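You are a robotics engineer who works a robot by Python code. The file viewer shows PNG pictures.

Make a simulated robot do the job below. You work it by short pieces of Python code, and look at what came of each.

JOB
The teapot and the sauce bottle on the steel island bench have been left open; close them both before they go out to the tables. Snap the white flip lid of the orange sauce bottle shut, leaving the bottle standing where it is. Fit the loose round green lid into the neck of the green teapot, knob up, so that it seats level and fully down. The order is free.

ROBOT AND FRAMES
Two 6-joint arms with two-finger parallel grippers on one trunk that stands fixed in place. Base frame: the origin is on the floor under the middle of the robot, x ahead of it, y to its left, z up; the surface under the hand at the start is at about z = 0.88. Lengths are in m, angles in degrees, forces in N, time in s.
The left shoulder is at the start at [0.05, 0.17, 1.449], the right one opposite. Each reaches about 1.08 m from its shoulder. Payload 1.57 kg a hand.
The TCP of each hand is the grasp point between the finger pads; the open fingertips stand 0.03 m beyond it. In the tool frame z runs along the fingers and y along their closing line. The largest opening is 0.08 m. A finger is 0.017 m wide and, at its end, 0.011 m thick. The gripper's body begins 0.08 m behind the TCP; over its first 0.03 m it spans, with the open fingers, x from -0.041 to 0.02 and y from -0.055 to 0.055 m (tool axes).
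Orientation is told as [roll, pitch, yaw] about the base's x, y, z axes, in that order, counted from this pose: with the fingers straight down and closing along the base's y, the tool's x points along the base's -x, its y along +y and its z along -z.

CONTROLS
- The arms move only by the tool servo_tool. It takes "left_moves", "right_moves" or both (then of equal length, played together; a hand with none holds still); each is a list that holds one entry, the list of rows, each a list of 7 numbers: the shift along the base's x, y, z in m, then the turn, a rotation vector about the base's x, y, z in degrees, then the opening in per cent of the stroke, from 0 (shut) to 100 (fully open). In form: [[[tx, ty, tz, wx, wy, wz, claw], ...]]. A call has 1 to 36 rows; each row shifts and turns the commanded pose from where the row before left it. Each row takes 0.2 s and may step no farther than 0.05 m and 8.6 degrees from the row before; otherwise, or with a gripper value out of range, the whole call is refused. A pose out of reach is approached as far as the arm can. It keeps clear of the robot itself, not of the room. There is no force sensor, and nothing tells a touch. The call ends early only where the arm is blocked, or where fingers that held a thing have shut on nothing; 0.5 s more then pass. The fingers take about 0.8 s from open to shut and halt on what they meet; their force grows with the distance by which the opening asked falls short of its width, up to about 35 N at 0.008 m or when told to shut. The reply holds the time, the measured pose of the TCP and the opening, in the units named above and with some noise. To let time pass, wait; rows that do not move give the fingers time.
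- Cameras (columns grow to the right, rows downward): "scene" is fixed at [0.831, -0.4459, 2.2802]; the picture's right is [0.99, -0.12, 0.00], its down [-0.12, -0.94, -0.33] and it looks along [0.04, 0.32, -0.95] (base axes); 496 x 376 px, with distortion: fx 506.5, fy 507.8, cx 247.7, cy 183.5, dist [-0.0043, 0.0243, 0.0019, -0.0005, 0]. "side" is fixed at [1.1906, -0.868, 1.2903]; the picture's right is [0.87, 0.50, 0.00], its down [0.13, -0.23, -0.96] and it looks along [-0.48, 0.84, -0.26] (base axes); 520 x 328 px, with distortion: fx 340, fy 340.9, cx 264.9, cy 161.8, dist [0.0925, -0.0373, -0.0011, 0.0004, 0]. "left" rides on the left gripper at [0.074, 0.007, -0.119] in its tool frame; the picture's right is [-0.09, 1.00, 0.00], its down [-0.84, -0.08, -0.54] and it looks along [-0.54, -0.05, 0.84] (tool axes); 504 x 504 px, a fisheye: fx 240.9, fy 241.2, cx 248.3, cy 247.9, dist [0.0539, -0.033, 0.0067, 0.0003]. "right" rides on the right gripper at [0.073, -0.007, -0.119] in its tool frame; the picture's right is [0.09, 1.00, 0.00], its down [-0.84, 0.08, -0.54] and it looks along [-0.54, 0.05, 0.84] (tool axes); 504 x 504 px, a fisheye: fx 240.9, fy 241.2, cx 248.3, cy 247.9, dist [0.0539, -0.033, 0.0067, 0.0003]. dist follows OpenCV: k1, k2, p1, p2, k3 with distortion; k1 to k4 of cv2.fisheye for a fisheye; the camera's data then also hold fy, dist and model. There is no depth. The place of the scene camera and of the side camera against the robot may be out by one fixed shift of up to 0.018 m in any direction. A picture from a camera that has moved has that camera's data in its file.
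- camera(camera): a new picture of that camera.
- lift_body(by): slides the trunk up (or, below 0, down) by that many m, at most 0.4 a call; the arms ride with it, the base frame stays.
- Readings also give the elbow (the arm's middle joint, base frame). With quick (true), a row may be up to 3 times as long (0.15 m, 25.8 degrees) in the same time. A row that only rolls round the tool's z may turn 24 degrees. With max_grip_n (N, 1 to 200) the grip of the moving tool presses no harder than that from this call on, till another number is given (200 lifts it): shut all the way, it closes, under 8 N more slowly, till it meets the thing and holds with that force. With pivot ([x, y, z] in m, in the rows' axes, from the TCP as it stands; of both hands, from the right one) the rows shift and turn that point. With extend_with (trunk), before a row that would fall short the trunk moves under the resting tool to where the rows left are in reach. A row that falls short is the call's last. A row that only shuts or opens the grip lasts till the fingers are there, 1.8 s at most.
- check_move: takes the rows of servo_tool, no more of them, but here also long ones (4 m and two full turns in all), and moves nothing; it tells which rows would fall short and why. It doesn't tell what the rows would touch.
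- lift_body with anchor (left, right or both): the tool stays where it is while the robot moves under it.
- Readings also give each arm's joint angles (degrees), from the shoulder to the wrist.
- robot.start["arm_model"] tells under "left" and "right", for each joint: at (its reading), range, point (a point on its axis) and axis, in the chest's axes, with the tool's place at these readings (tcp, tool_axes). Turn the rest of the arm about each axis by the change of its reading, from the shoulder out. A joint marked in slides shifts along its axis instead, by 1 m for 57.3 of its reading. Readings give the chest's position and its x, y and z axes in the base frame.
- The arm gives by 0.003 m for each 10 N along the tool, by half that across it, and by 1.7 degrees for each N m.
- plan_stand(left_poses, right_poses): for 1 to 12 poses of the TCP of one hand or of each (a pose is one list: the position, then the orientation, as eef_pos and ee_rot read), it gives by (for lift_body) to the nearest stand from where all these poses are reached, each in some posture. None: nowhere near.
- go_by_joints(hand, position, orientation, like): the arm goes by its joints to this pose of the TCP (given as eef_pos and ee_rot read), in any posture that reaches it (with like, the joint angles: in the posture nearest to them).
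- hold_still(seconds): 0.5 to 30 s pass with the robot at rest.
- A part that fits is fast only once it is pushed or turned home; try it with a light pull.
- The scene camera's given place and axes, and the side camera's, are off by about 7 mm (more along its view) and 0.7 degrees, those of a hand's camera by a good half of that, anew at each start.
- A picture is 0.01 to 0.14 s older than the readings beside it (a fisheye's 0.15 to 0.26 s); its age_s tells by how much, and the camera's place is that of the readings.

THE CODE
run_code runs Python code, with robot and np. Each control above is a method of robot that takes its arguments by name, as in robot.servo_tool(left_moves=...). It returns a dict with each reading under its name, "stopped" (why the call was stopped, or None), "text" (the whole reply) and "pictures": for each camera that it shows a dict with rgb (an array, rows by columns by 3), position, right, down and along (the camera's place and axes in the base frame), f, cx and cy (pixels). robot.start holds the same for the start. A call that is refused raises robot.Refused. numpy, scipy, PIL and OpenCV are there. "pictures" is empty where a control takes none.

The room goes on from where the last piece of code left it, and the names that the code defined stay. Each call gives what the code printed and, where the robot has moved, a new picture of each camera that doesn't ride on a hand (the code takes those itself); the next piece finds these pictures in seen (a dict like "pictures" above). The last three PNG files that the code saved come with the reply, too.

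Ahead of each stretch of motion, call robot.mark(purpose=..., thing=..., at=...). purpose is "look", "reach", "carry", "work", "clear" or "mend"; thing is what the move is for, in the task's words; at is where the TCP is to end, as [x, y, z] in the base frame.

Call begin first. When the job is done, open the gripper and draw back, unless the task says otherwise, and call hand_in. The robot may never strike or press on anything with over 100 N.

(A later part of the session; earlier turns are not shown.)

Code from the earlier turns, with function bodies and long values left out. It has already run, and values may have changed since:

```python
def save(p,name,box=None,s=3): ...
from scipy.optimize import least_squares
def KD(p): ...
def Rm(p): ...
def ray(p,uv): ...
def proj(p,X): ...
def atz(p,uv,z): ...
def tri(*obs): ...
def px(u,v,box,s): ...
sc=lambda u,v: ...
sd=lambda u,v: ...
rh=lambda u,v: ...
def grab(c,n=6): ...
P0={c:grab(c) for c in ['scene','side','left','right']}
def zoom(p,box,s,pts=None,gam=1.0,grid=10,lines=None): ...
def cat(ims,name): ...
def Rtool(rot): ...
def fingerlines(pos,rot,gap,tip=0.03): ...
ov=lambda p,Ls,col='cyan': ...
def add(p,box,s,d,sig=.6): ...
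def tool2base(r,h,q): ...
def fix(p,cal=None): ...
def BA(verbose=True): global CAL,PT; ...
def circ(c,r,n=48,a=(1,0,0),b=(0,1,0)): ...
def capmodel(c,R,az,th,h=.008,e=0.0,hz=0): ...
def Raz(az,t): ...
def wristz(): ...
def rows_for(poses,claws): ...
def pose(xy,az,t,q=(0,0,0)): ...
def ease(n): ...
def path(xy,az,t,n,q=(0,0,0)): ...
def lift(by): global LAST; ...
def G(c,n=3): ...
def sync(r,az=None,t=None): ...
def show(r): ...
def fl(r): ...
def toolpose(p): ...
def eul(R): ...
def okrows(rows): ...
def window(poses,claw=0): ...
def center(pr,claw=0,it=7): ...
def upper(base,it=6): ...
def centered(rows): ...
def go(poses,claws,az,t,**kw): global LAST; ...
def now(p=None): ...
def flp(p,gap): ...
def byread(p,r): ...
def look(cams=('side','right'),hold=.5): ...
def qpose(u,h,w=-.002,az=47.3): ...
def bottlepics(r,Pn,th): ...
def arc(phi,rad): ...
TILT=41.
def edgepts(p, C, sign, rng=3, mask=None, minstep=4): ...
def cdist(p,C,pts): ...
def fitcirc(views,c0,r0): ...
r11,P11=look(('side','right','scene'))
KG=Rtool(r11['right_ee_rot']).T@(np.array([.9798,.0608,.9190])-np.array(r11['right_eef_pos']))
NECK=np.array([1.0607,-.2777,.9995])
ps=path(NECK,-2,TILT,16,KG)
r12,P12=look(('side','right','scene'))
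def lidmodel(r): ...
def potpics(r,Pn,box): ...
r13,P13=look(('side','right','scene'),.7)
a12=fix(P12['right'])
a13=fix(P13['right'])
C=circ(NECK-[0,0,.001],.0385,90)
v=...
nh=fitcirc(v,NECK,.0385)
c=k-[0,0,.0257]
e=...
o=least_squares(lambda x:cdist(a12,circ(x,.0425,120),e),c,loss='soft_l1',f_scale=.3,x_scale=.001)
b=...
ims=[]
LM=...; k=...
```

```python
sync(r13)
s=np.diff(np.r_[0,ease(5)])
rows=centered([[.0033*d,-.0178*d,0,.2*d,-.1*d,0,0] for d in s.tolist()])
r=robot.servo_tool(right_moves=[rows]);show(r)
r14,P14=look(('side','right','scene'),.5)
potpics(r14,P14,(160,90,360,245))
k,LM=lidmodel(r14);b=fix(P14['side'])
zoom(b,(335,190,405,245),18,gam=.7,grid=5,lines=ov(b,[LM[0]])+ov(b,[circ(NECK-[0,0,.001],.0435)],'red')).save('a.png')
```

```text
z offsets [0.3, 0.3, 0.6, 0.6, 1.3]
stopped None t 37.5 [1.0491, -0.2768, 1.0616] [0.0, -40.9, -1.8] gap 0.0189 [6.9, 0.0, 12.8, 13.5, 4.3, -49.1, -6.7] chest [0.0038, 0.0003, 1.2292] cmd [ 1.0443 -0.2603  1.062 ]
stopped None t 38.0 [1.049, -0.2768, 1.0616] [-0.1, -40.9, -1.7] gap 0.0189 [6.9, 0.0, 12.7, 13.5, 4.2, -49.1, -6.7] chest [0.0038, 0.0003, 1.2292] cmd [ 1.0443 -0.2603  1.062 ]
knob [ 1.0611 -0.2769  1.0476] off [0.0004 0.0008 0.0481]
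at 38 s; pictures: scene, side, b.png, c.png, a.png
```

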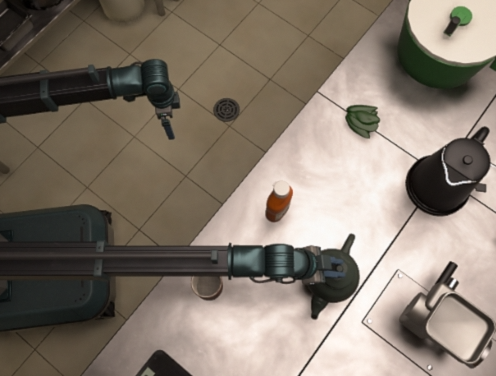

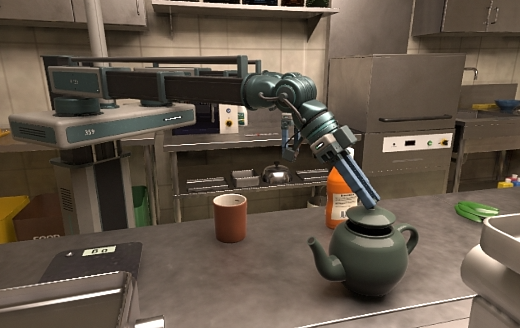

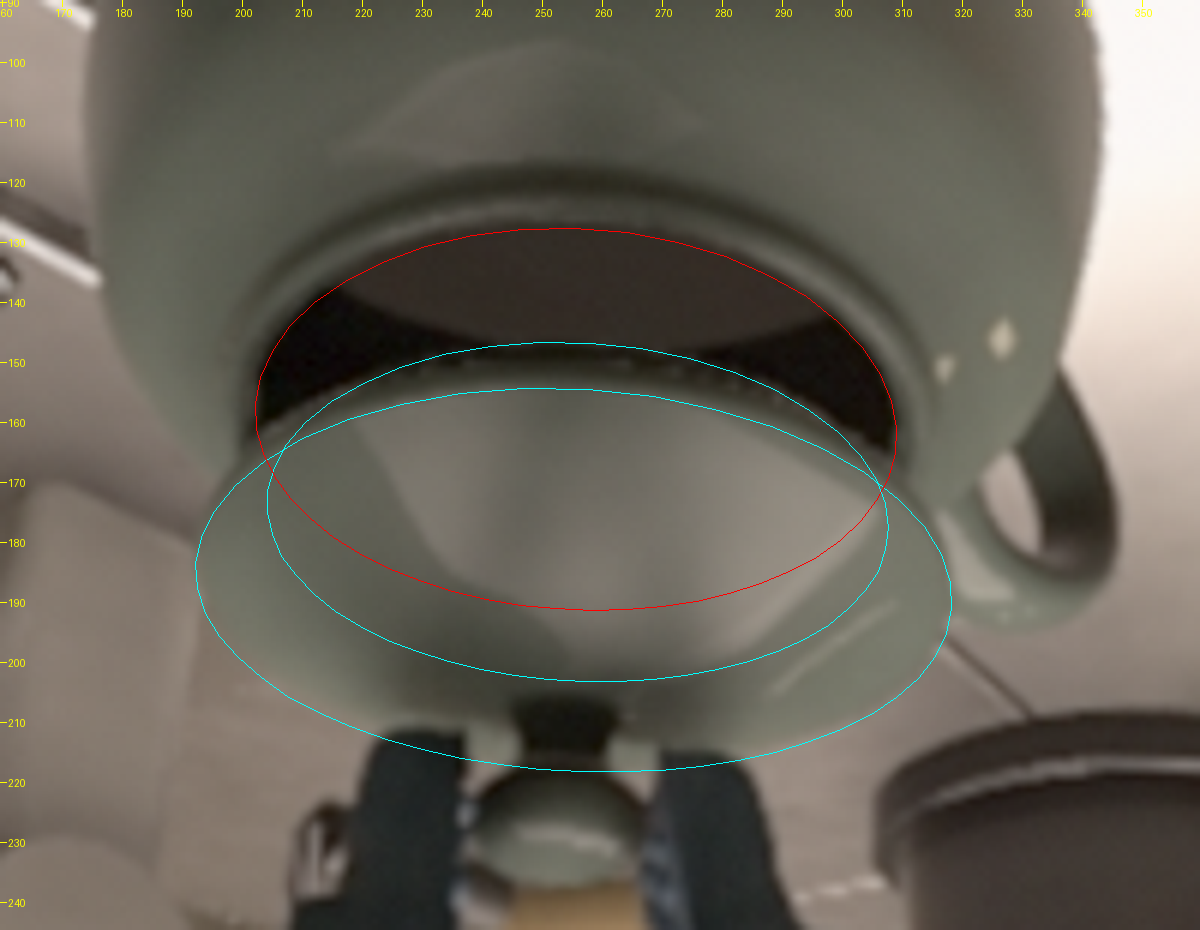

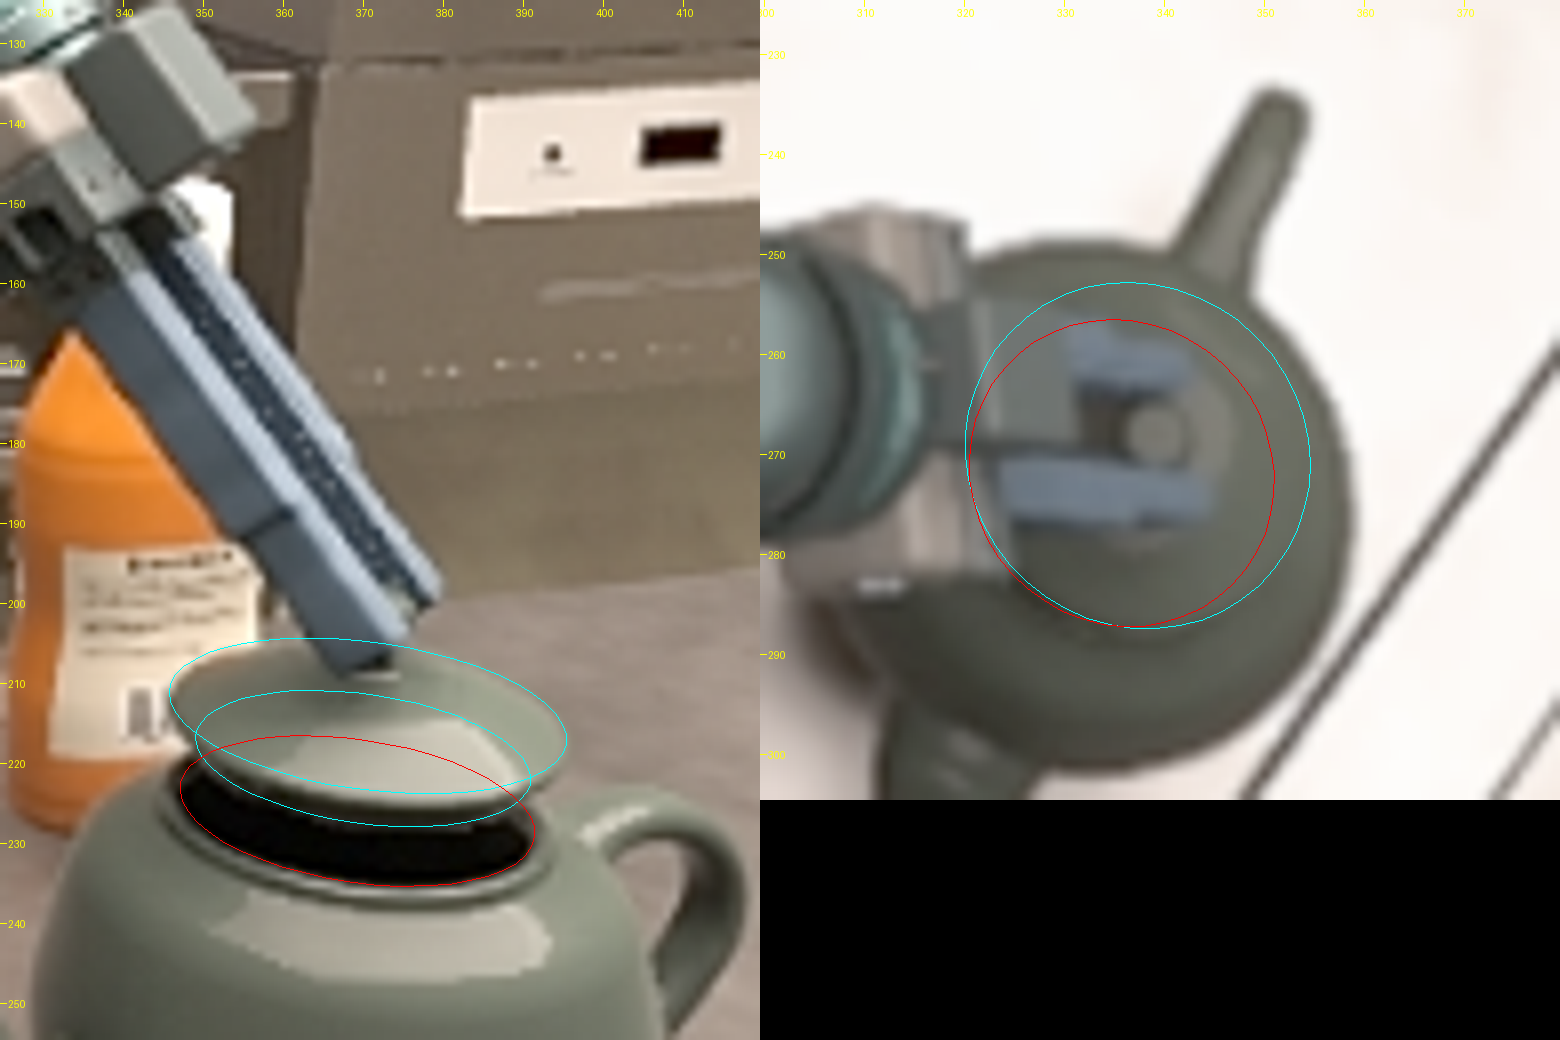

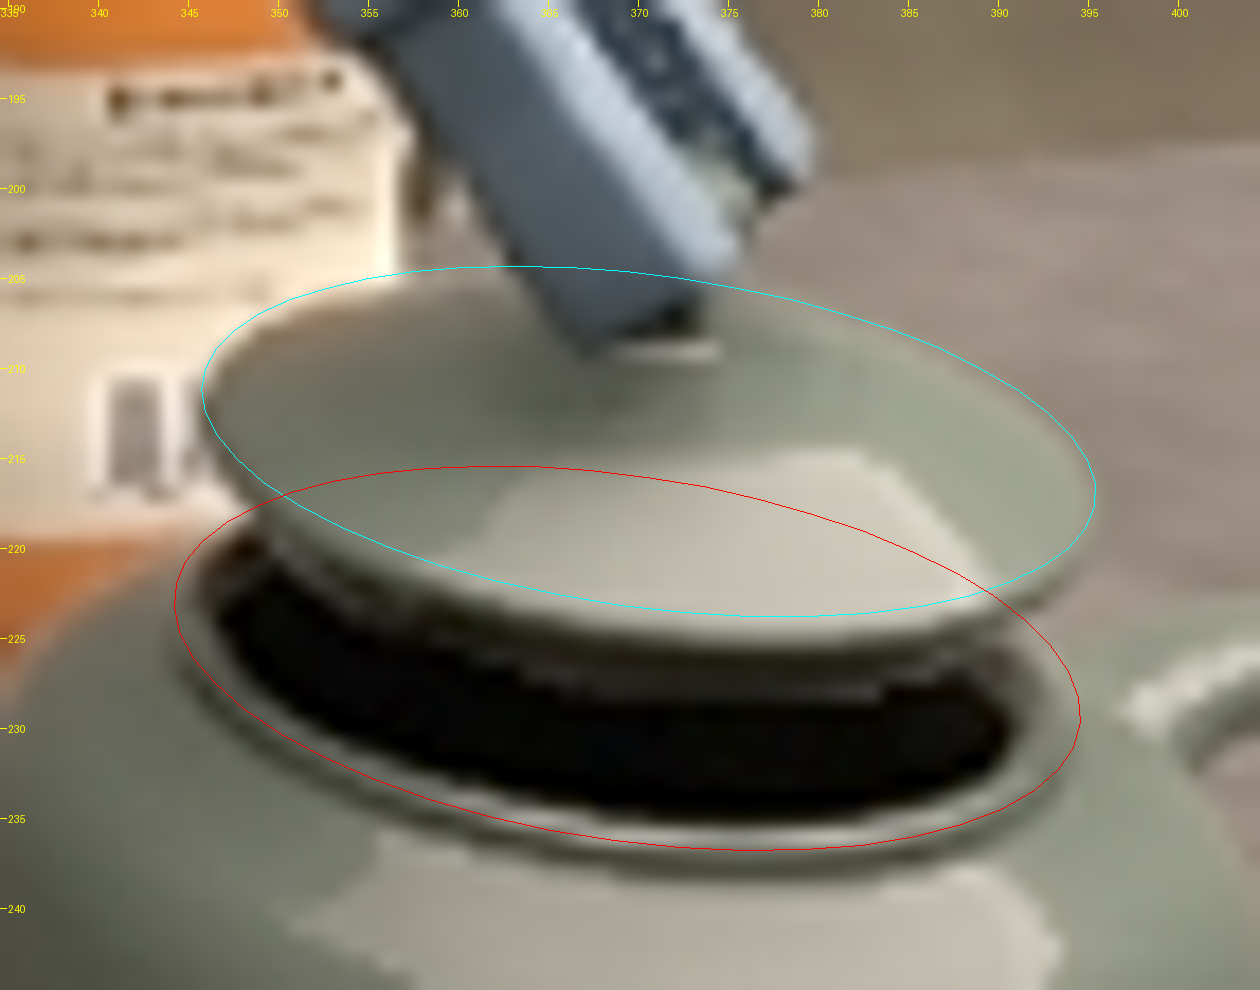

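```python
sync(r14)
lift(-0.022)
r15,P15=look(('side','right','scene'),.5)
potpics(r15,P15,(160,90,360,245))
b=fix(P15['side']);a=fix(P15['right'])
zoom(b,(335,195,405,250),18,gam=.7,grid=5).save('a.png')
zoom(a,(170,120,340,250),8,gam=.55).save('b.png')
```

```text
stopped None t 38.8 [1.0487, -0.2779, 1.0419] [0.0, -41.5, -1.8] gap 0.0189 [6.9, 0.0, 12.7, 13.5, 4.3, -48.7, -6.7] chest [0.0007, -0.0004, 1.2077] cmd [ 1.049  -0.2768  1.0396]
stopped None t 39.3 [1.0488, -0.2778, 1.0419] [-0.2, -41.4, -1.7] gap 0.0189 [6.9, 0.0, 12.7, 13.5, 4.3, -48.7, -6.7] chest [0.0008, -0.0004, 1.208] cmd [ 1.049  -0.2768  1.0396]
knob [ 1.061 -0.278  1.028] off [ 0.0003 -0.0003  0.0285]
at 39 s; pictures: scene, side, c.png, a.png, b.png
```

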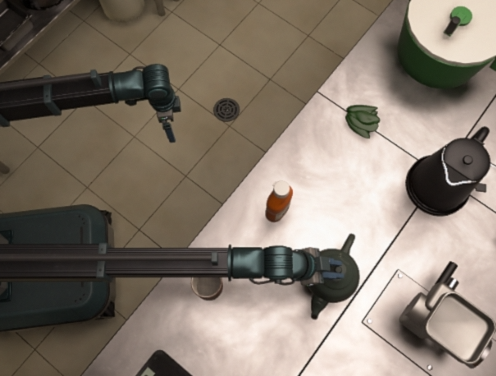

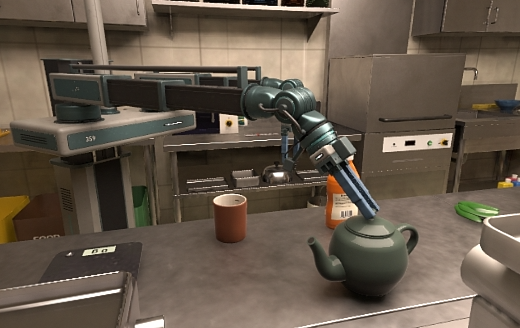

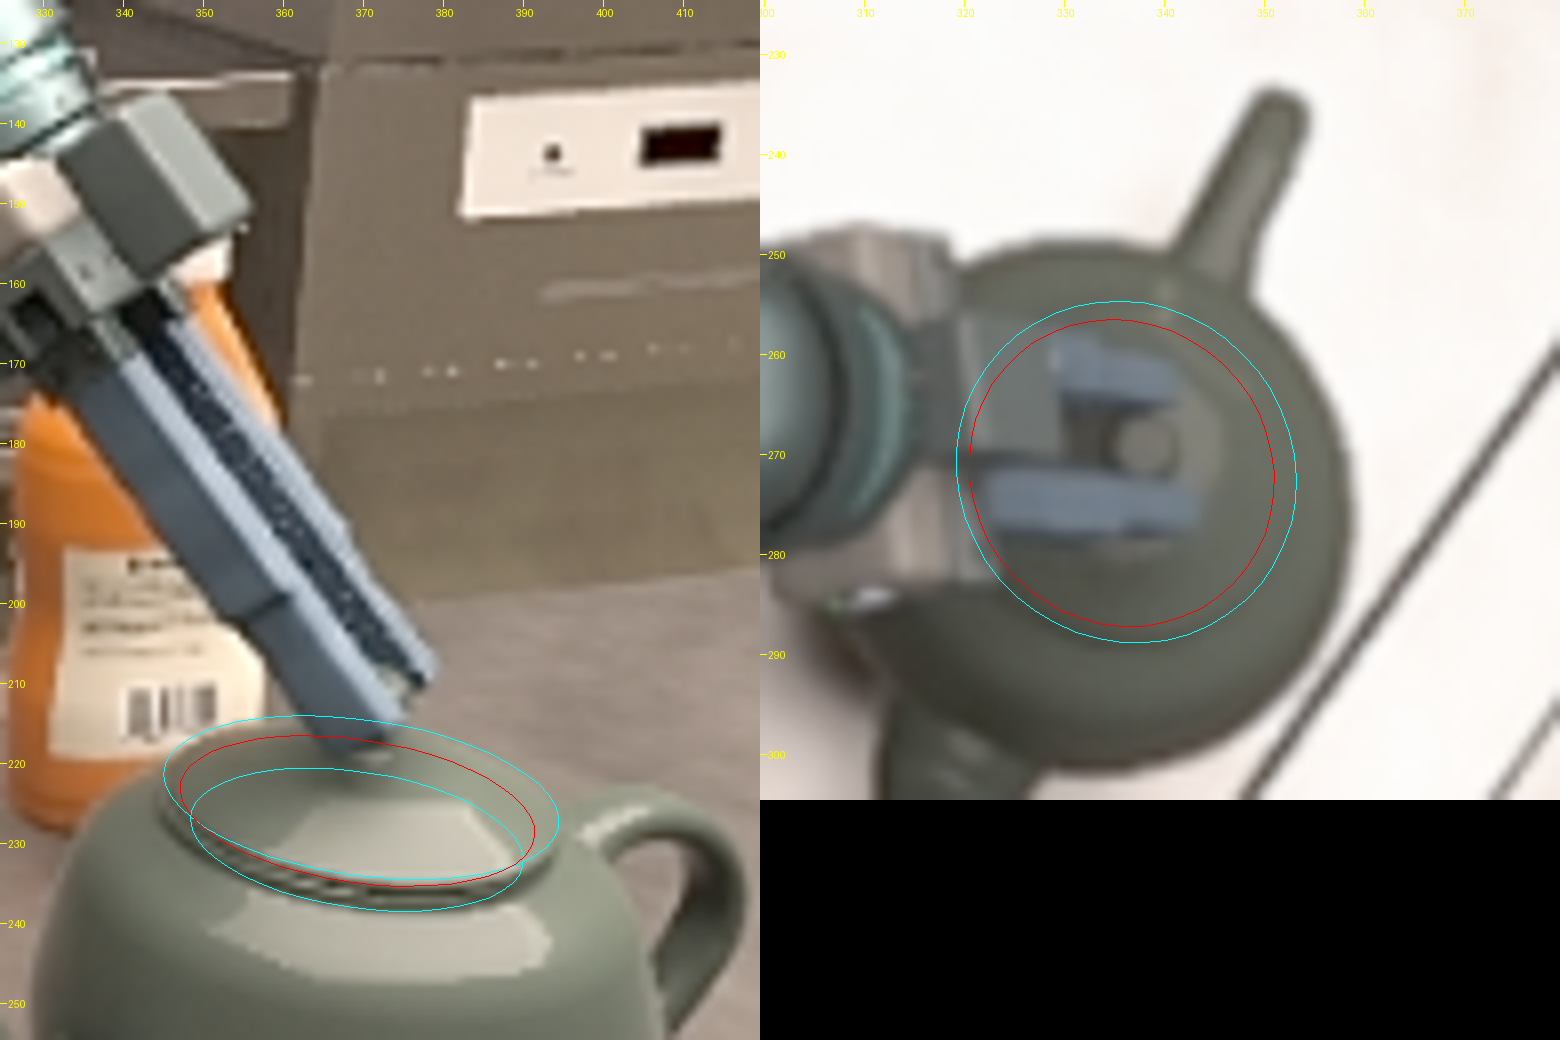

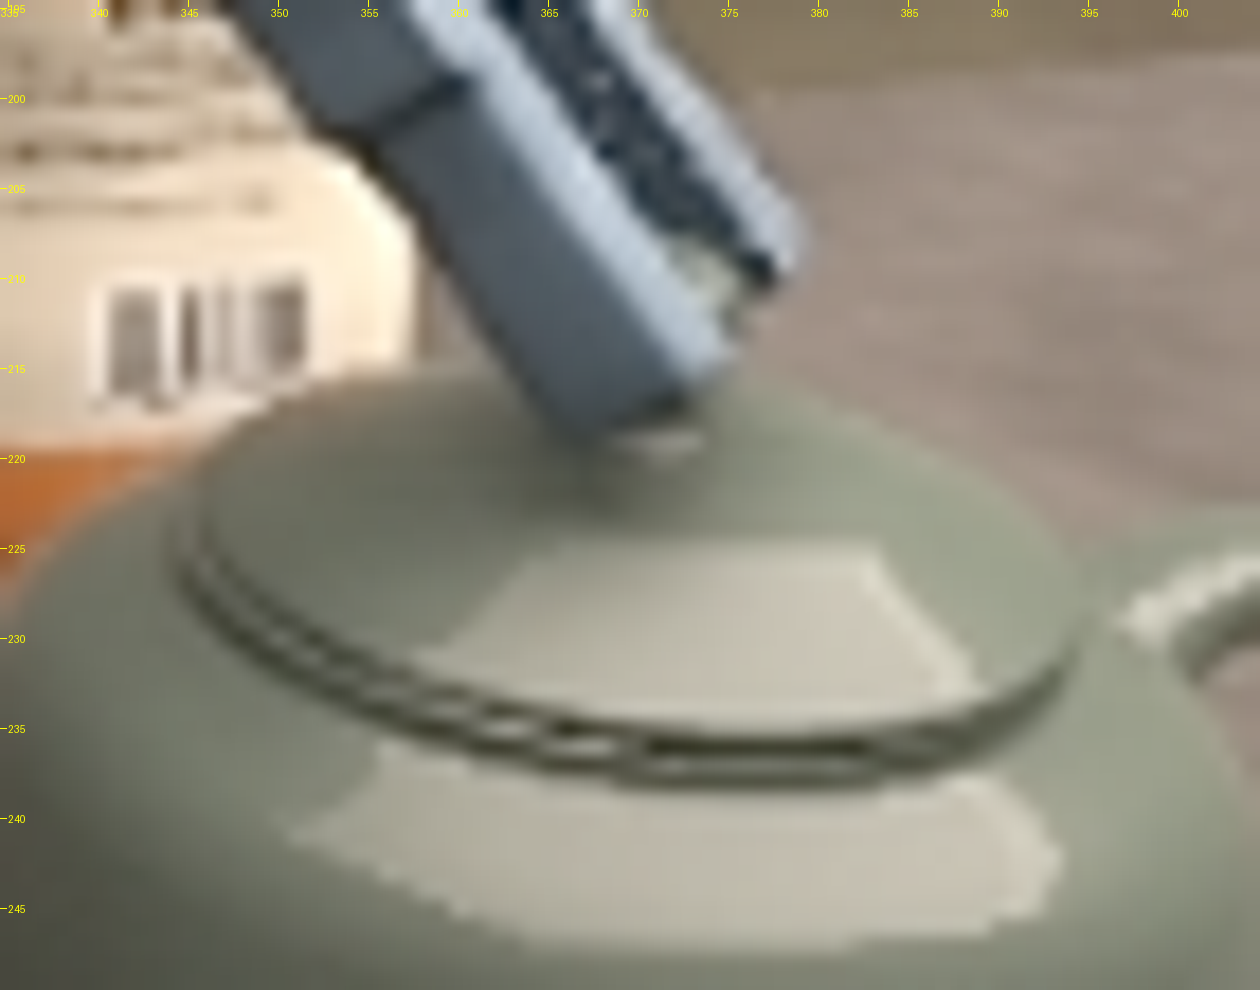

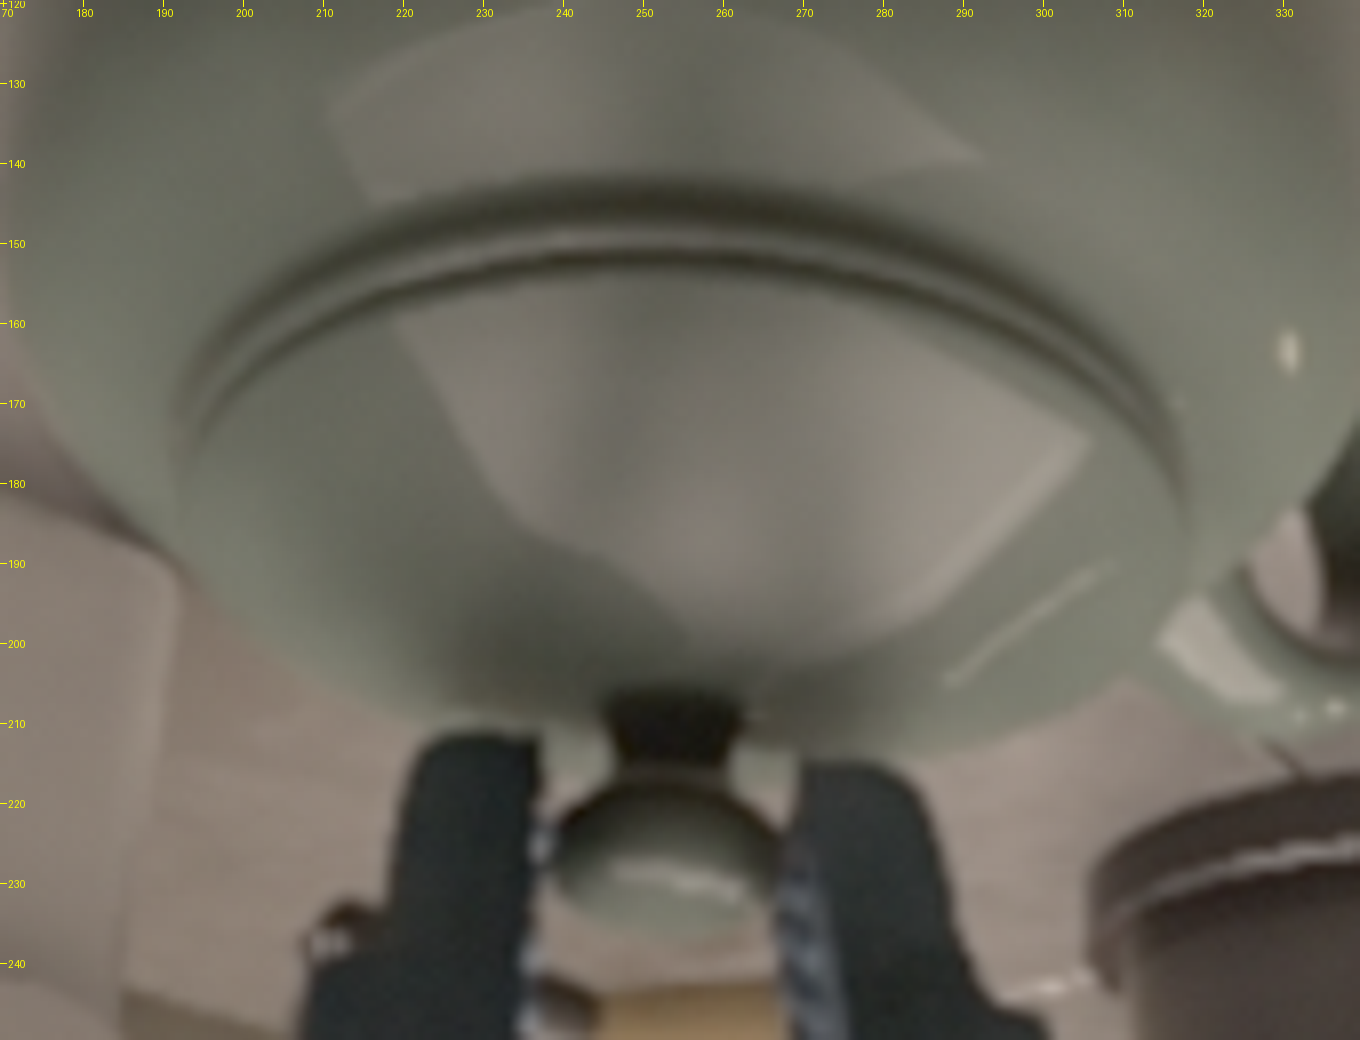

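```python
robot.mark(purpose='clear',thing='green teapot and its lid',at=[0.88,-0.30,1.12])
r=robot.servo_tool(right_moves=[[[0,0,0,0,0,0,70]]]);show(r)
sync(r)
lift(0.08)
s=np.diff(np.r_[0,ease(8)])
rows=centered([[-.17*d,-.022*d,0,0,0,0,100] for d in s.tolist()])
r=robot.servo_tool(right_moves=[rows]);show(r)
r16,P16=look(('side','right','scene'),.5)
cat([zoom(P0['side'],(295,130,430,305),6,gam=.8),zoom(P16['side'],(295,130,430,305),6,gam=.8)],'a.png')
cat([zoom(P0['scene'],(180,140,380,330),4,gam=.8),zoom(P16['scene'],(180,140,380,330),4,gam=.8)],'b.png')
zoom(P16['right'],(190,130,500,330),5,gam=.7).rotate(180).save('c.png')
```

```text
stopped None t 40.3 [1.0487, -0.277, 1.0405] [-0.1, -41.0, -1.7] gap 0.056 [6.8, 0.0, 12.8, 13.5, 4.2, -49.1, -6.6] chest [0.0025, -0.0006, 1.2083] cmd [ 1.049  -0.2768  1.0396]
stopped None t 41.8 [1.049, -0.2777, 1.1195] [0.0, -41.1, -1.8] gap 0.056 [6.9, 0.0, 12.8, 13.5, 4.4, -49.1, -6.7] chest [0.003, -0.0011, 1.2887] cmd [ 1.0487 -0.277   1.1205]
z offsets [-0.0, -0.1, 0.6, 0.6, 2.0, 1.6, 1.2, 0.8]
stopped None t 44.0 [0.8787, -0.2991, 1.1208] [0.0, -41.1, -1.9] gap 0.0801 [10.4, 0.0, 8.1, 8.8, 7.4, -49.4, -11.3] chest [0.0025, -0.0011, 1.2887] cmd [ 1.0487 -0.277   1.1205]
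stopped None t 44.6 [0.8787, -0.2991, 1.1207] [-0.1, -41.1, -1.8] gap 0.0801 [10.3, 0.0, 8.1, 8.8, 7.3, -49.4, -11.3] chest [0.0025, -0.0011, 1.2887] cmd [ 1.0487 -0.277   1.1205]
at 45 s; pictures: scene, side, a.png, b.png, c.png
```

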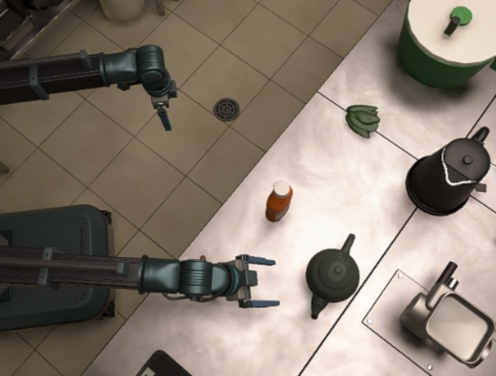

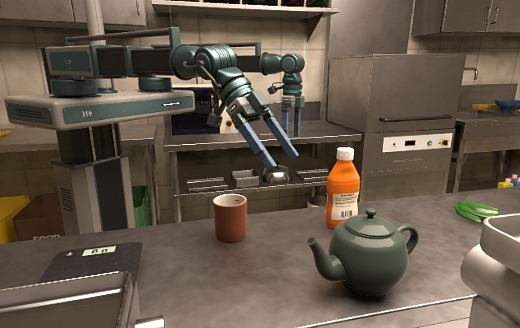

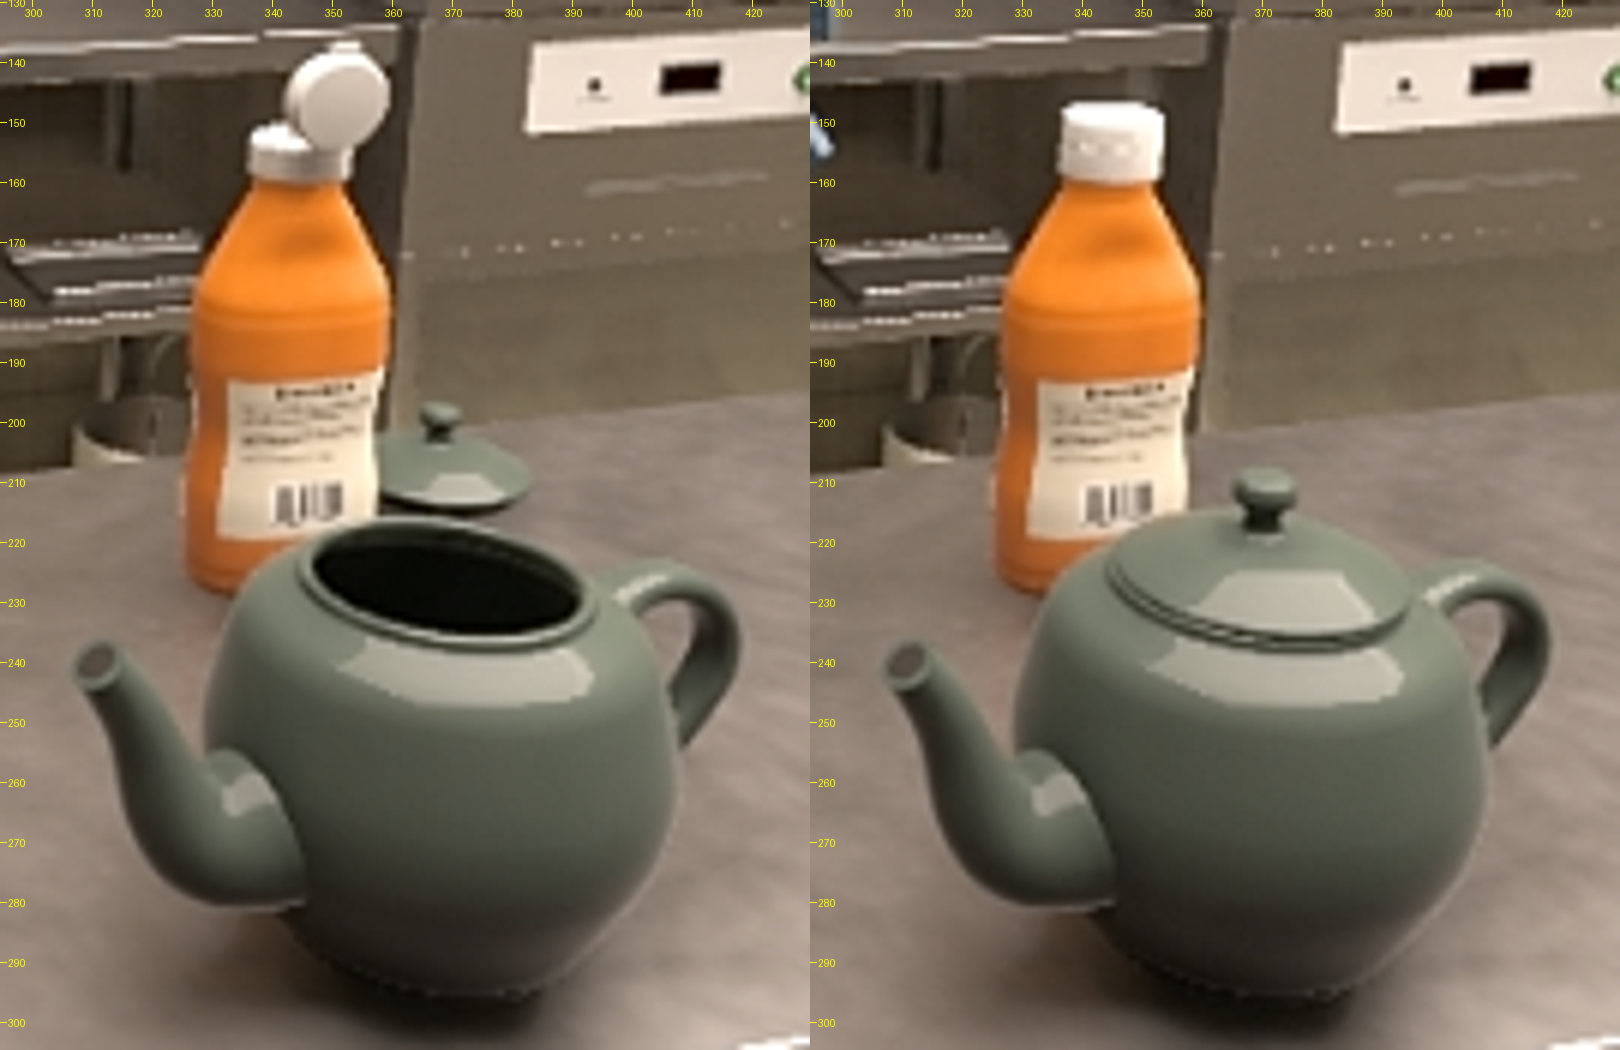

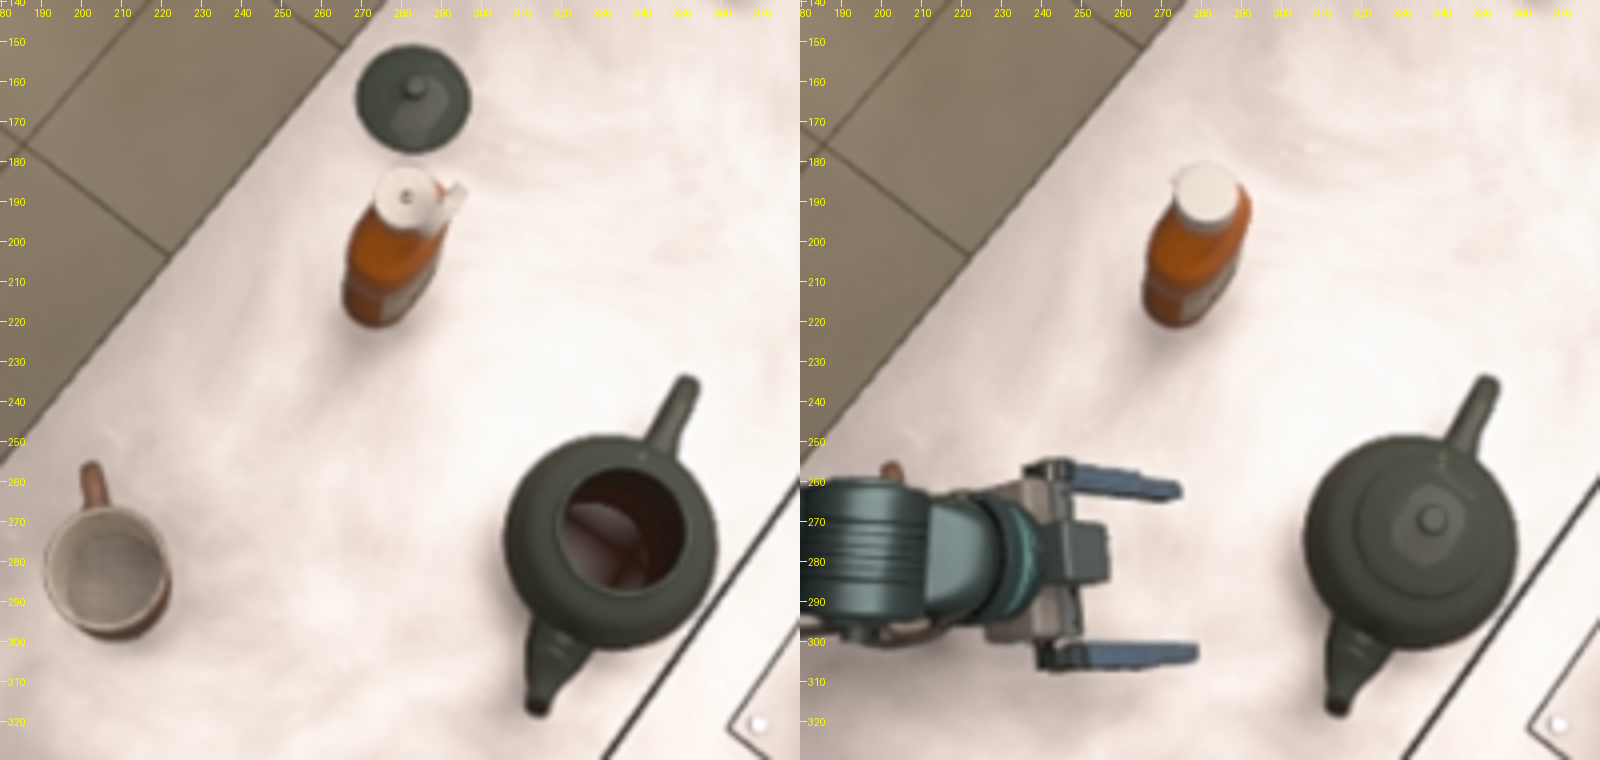

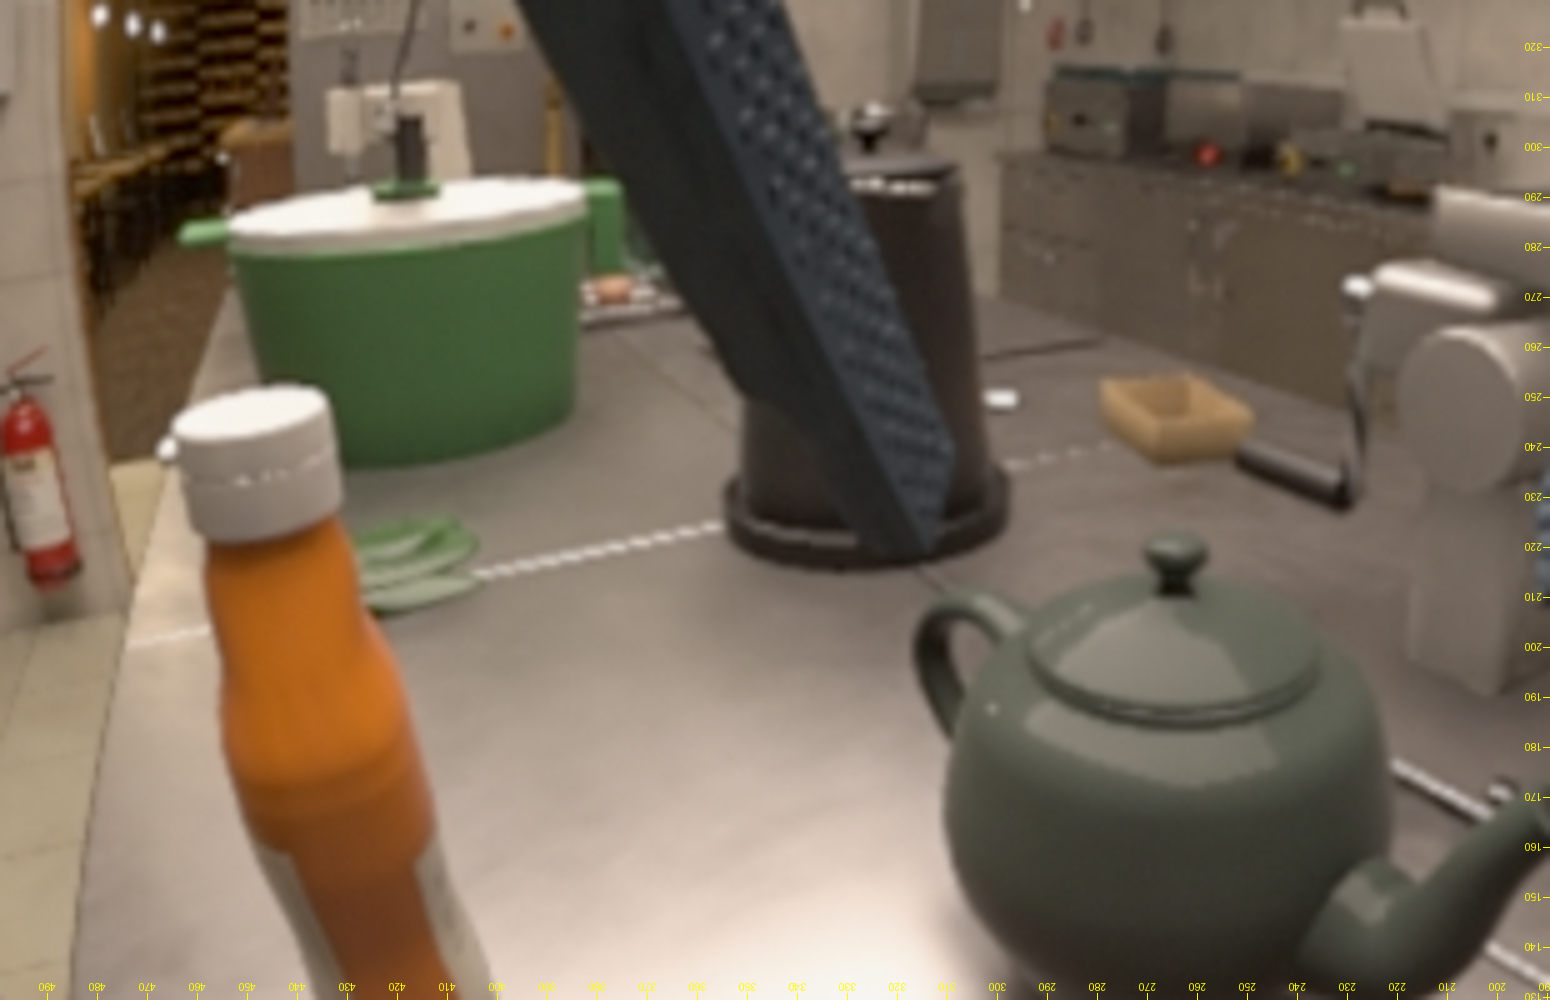

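Request:
hand_in()

```text
Handed in.
```

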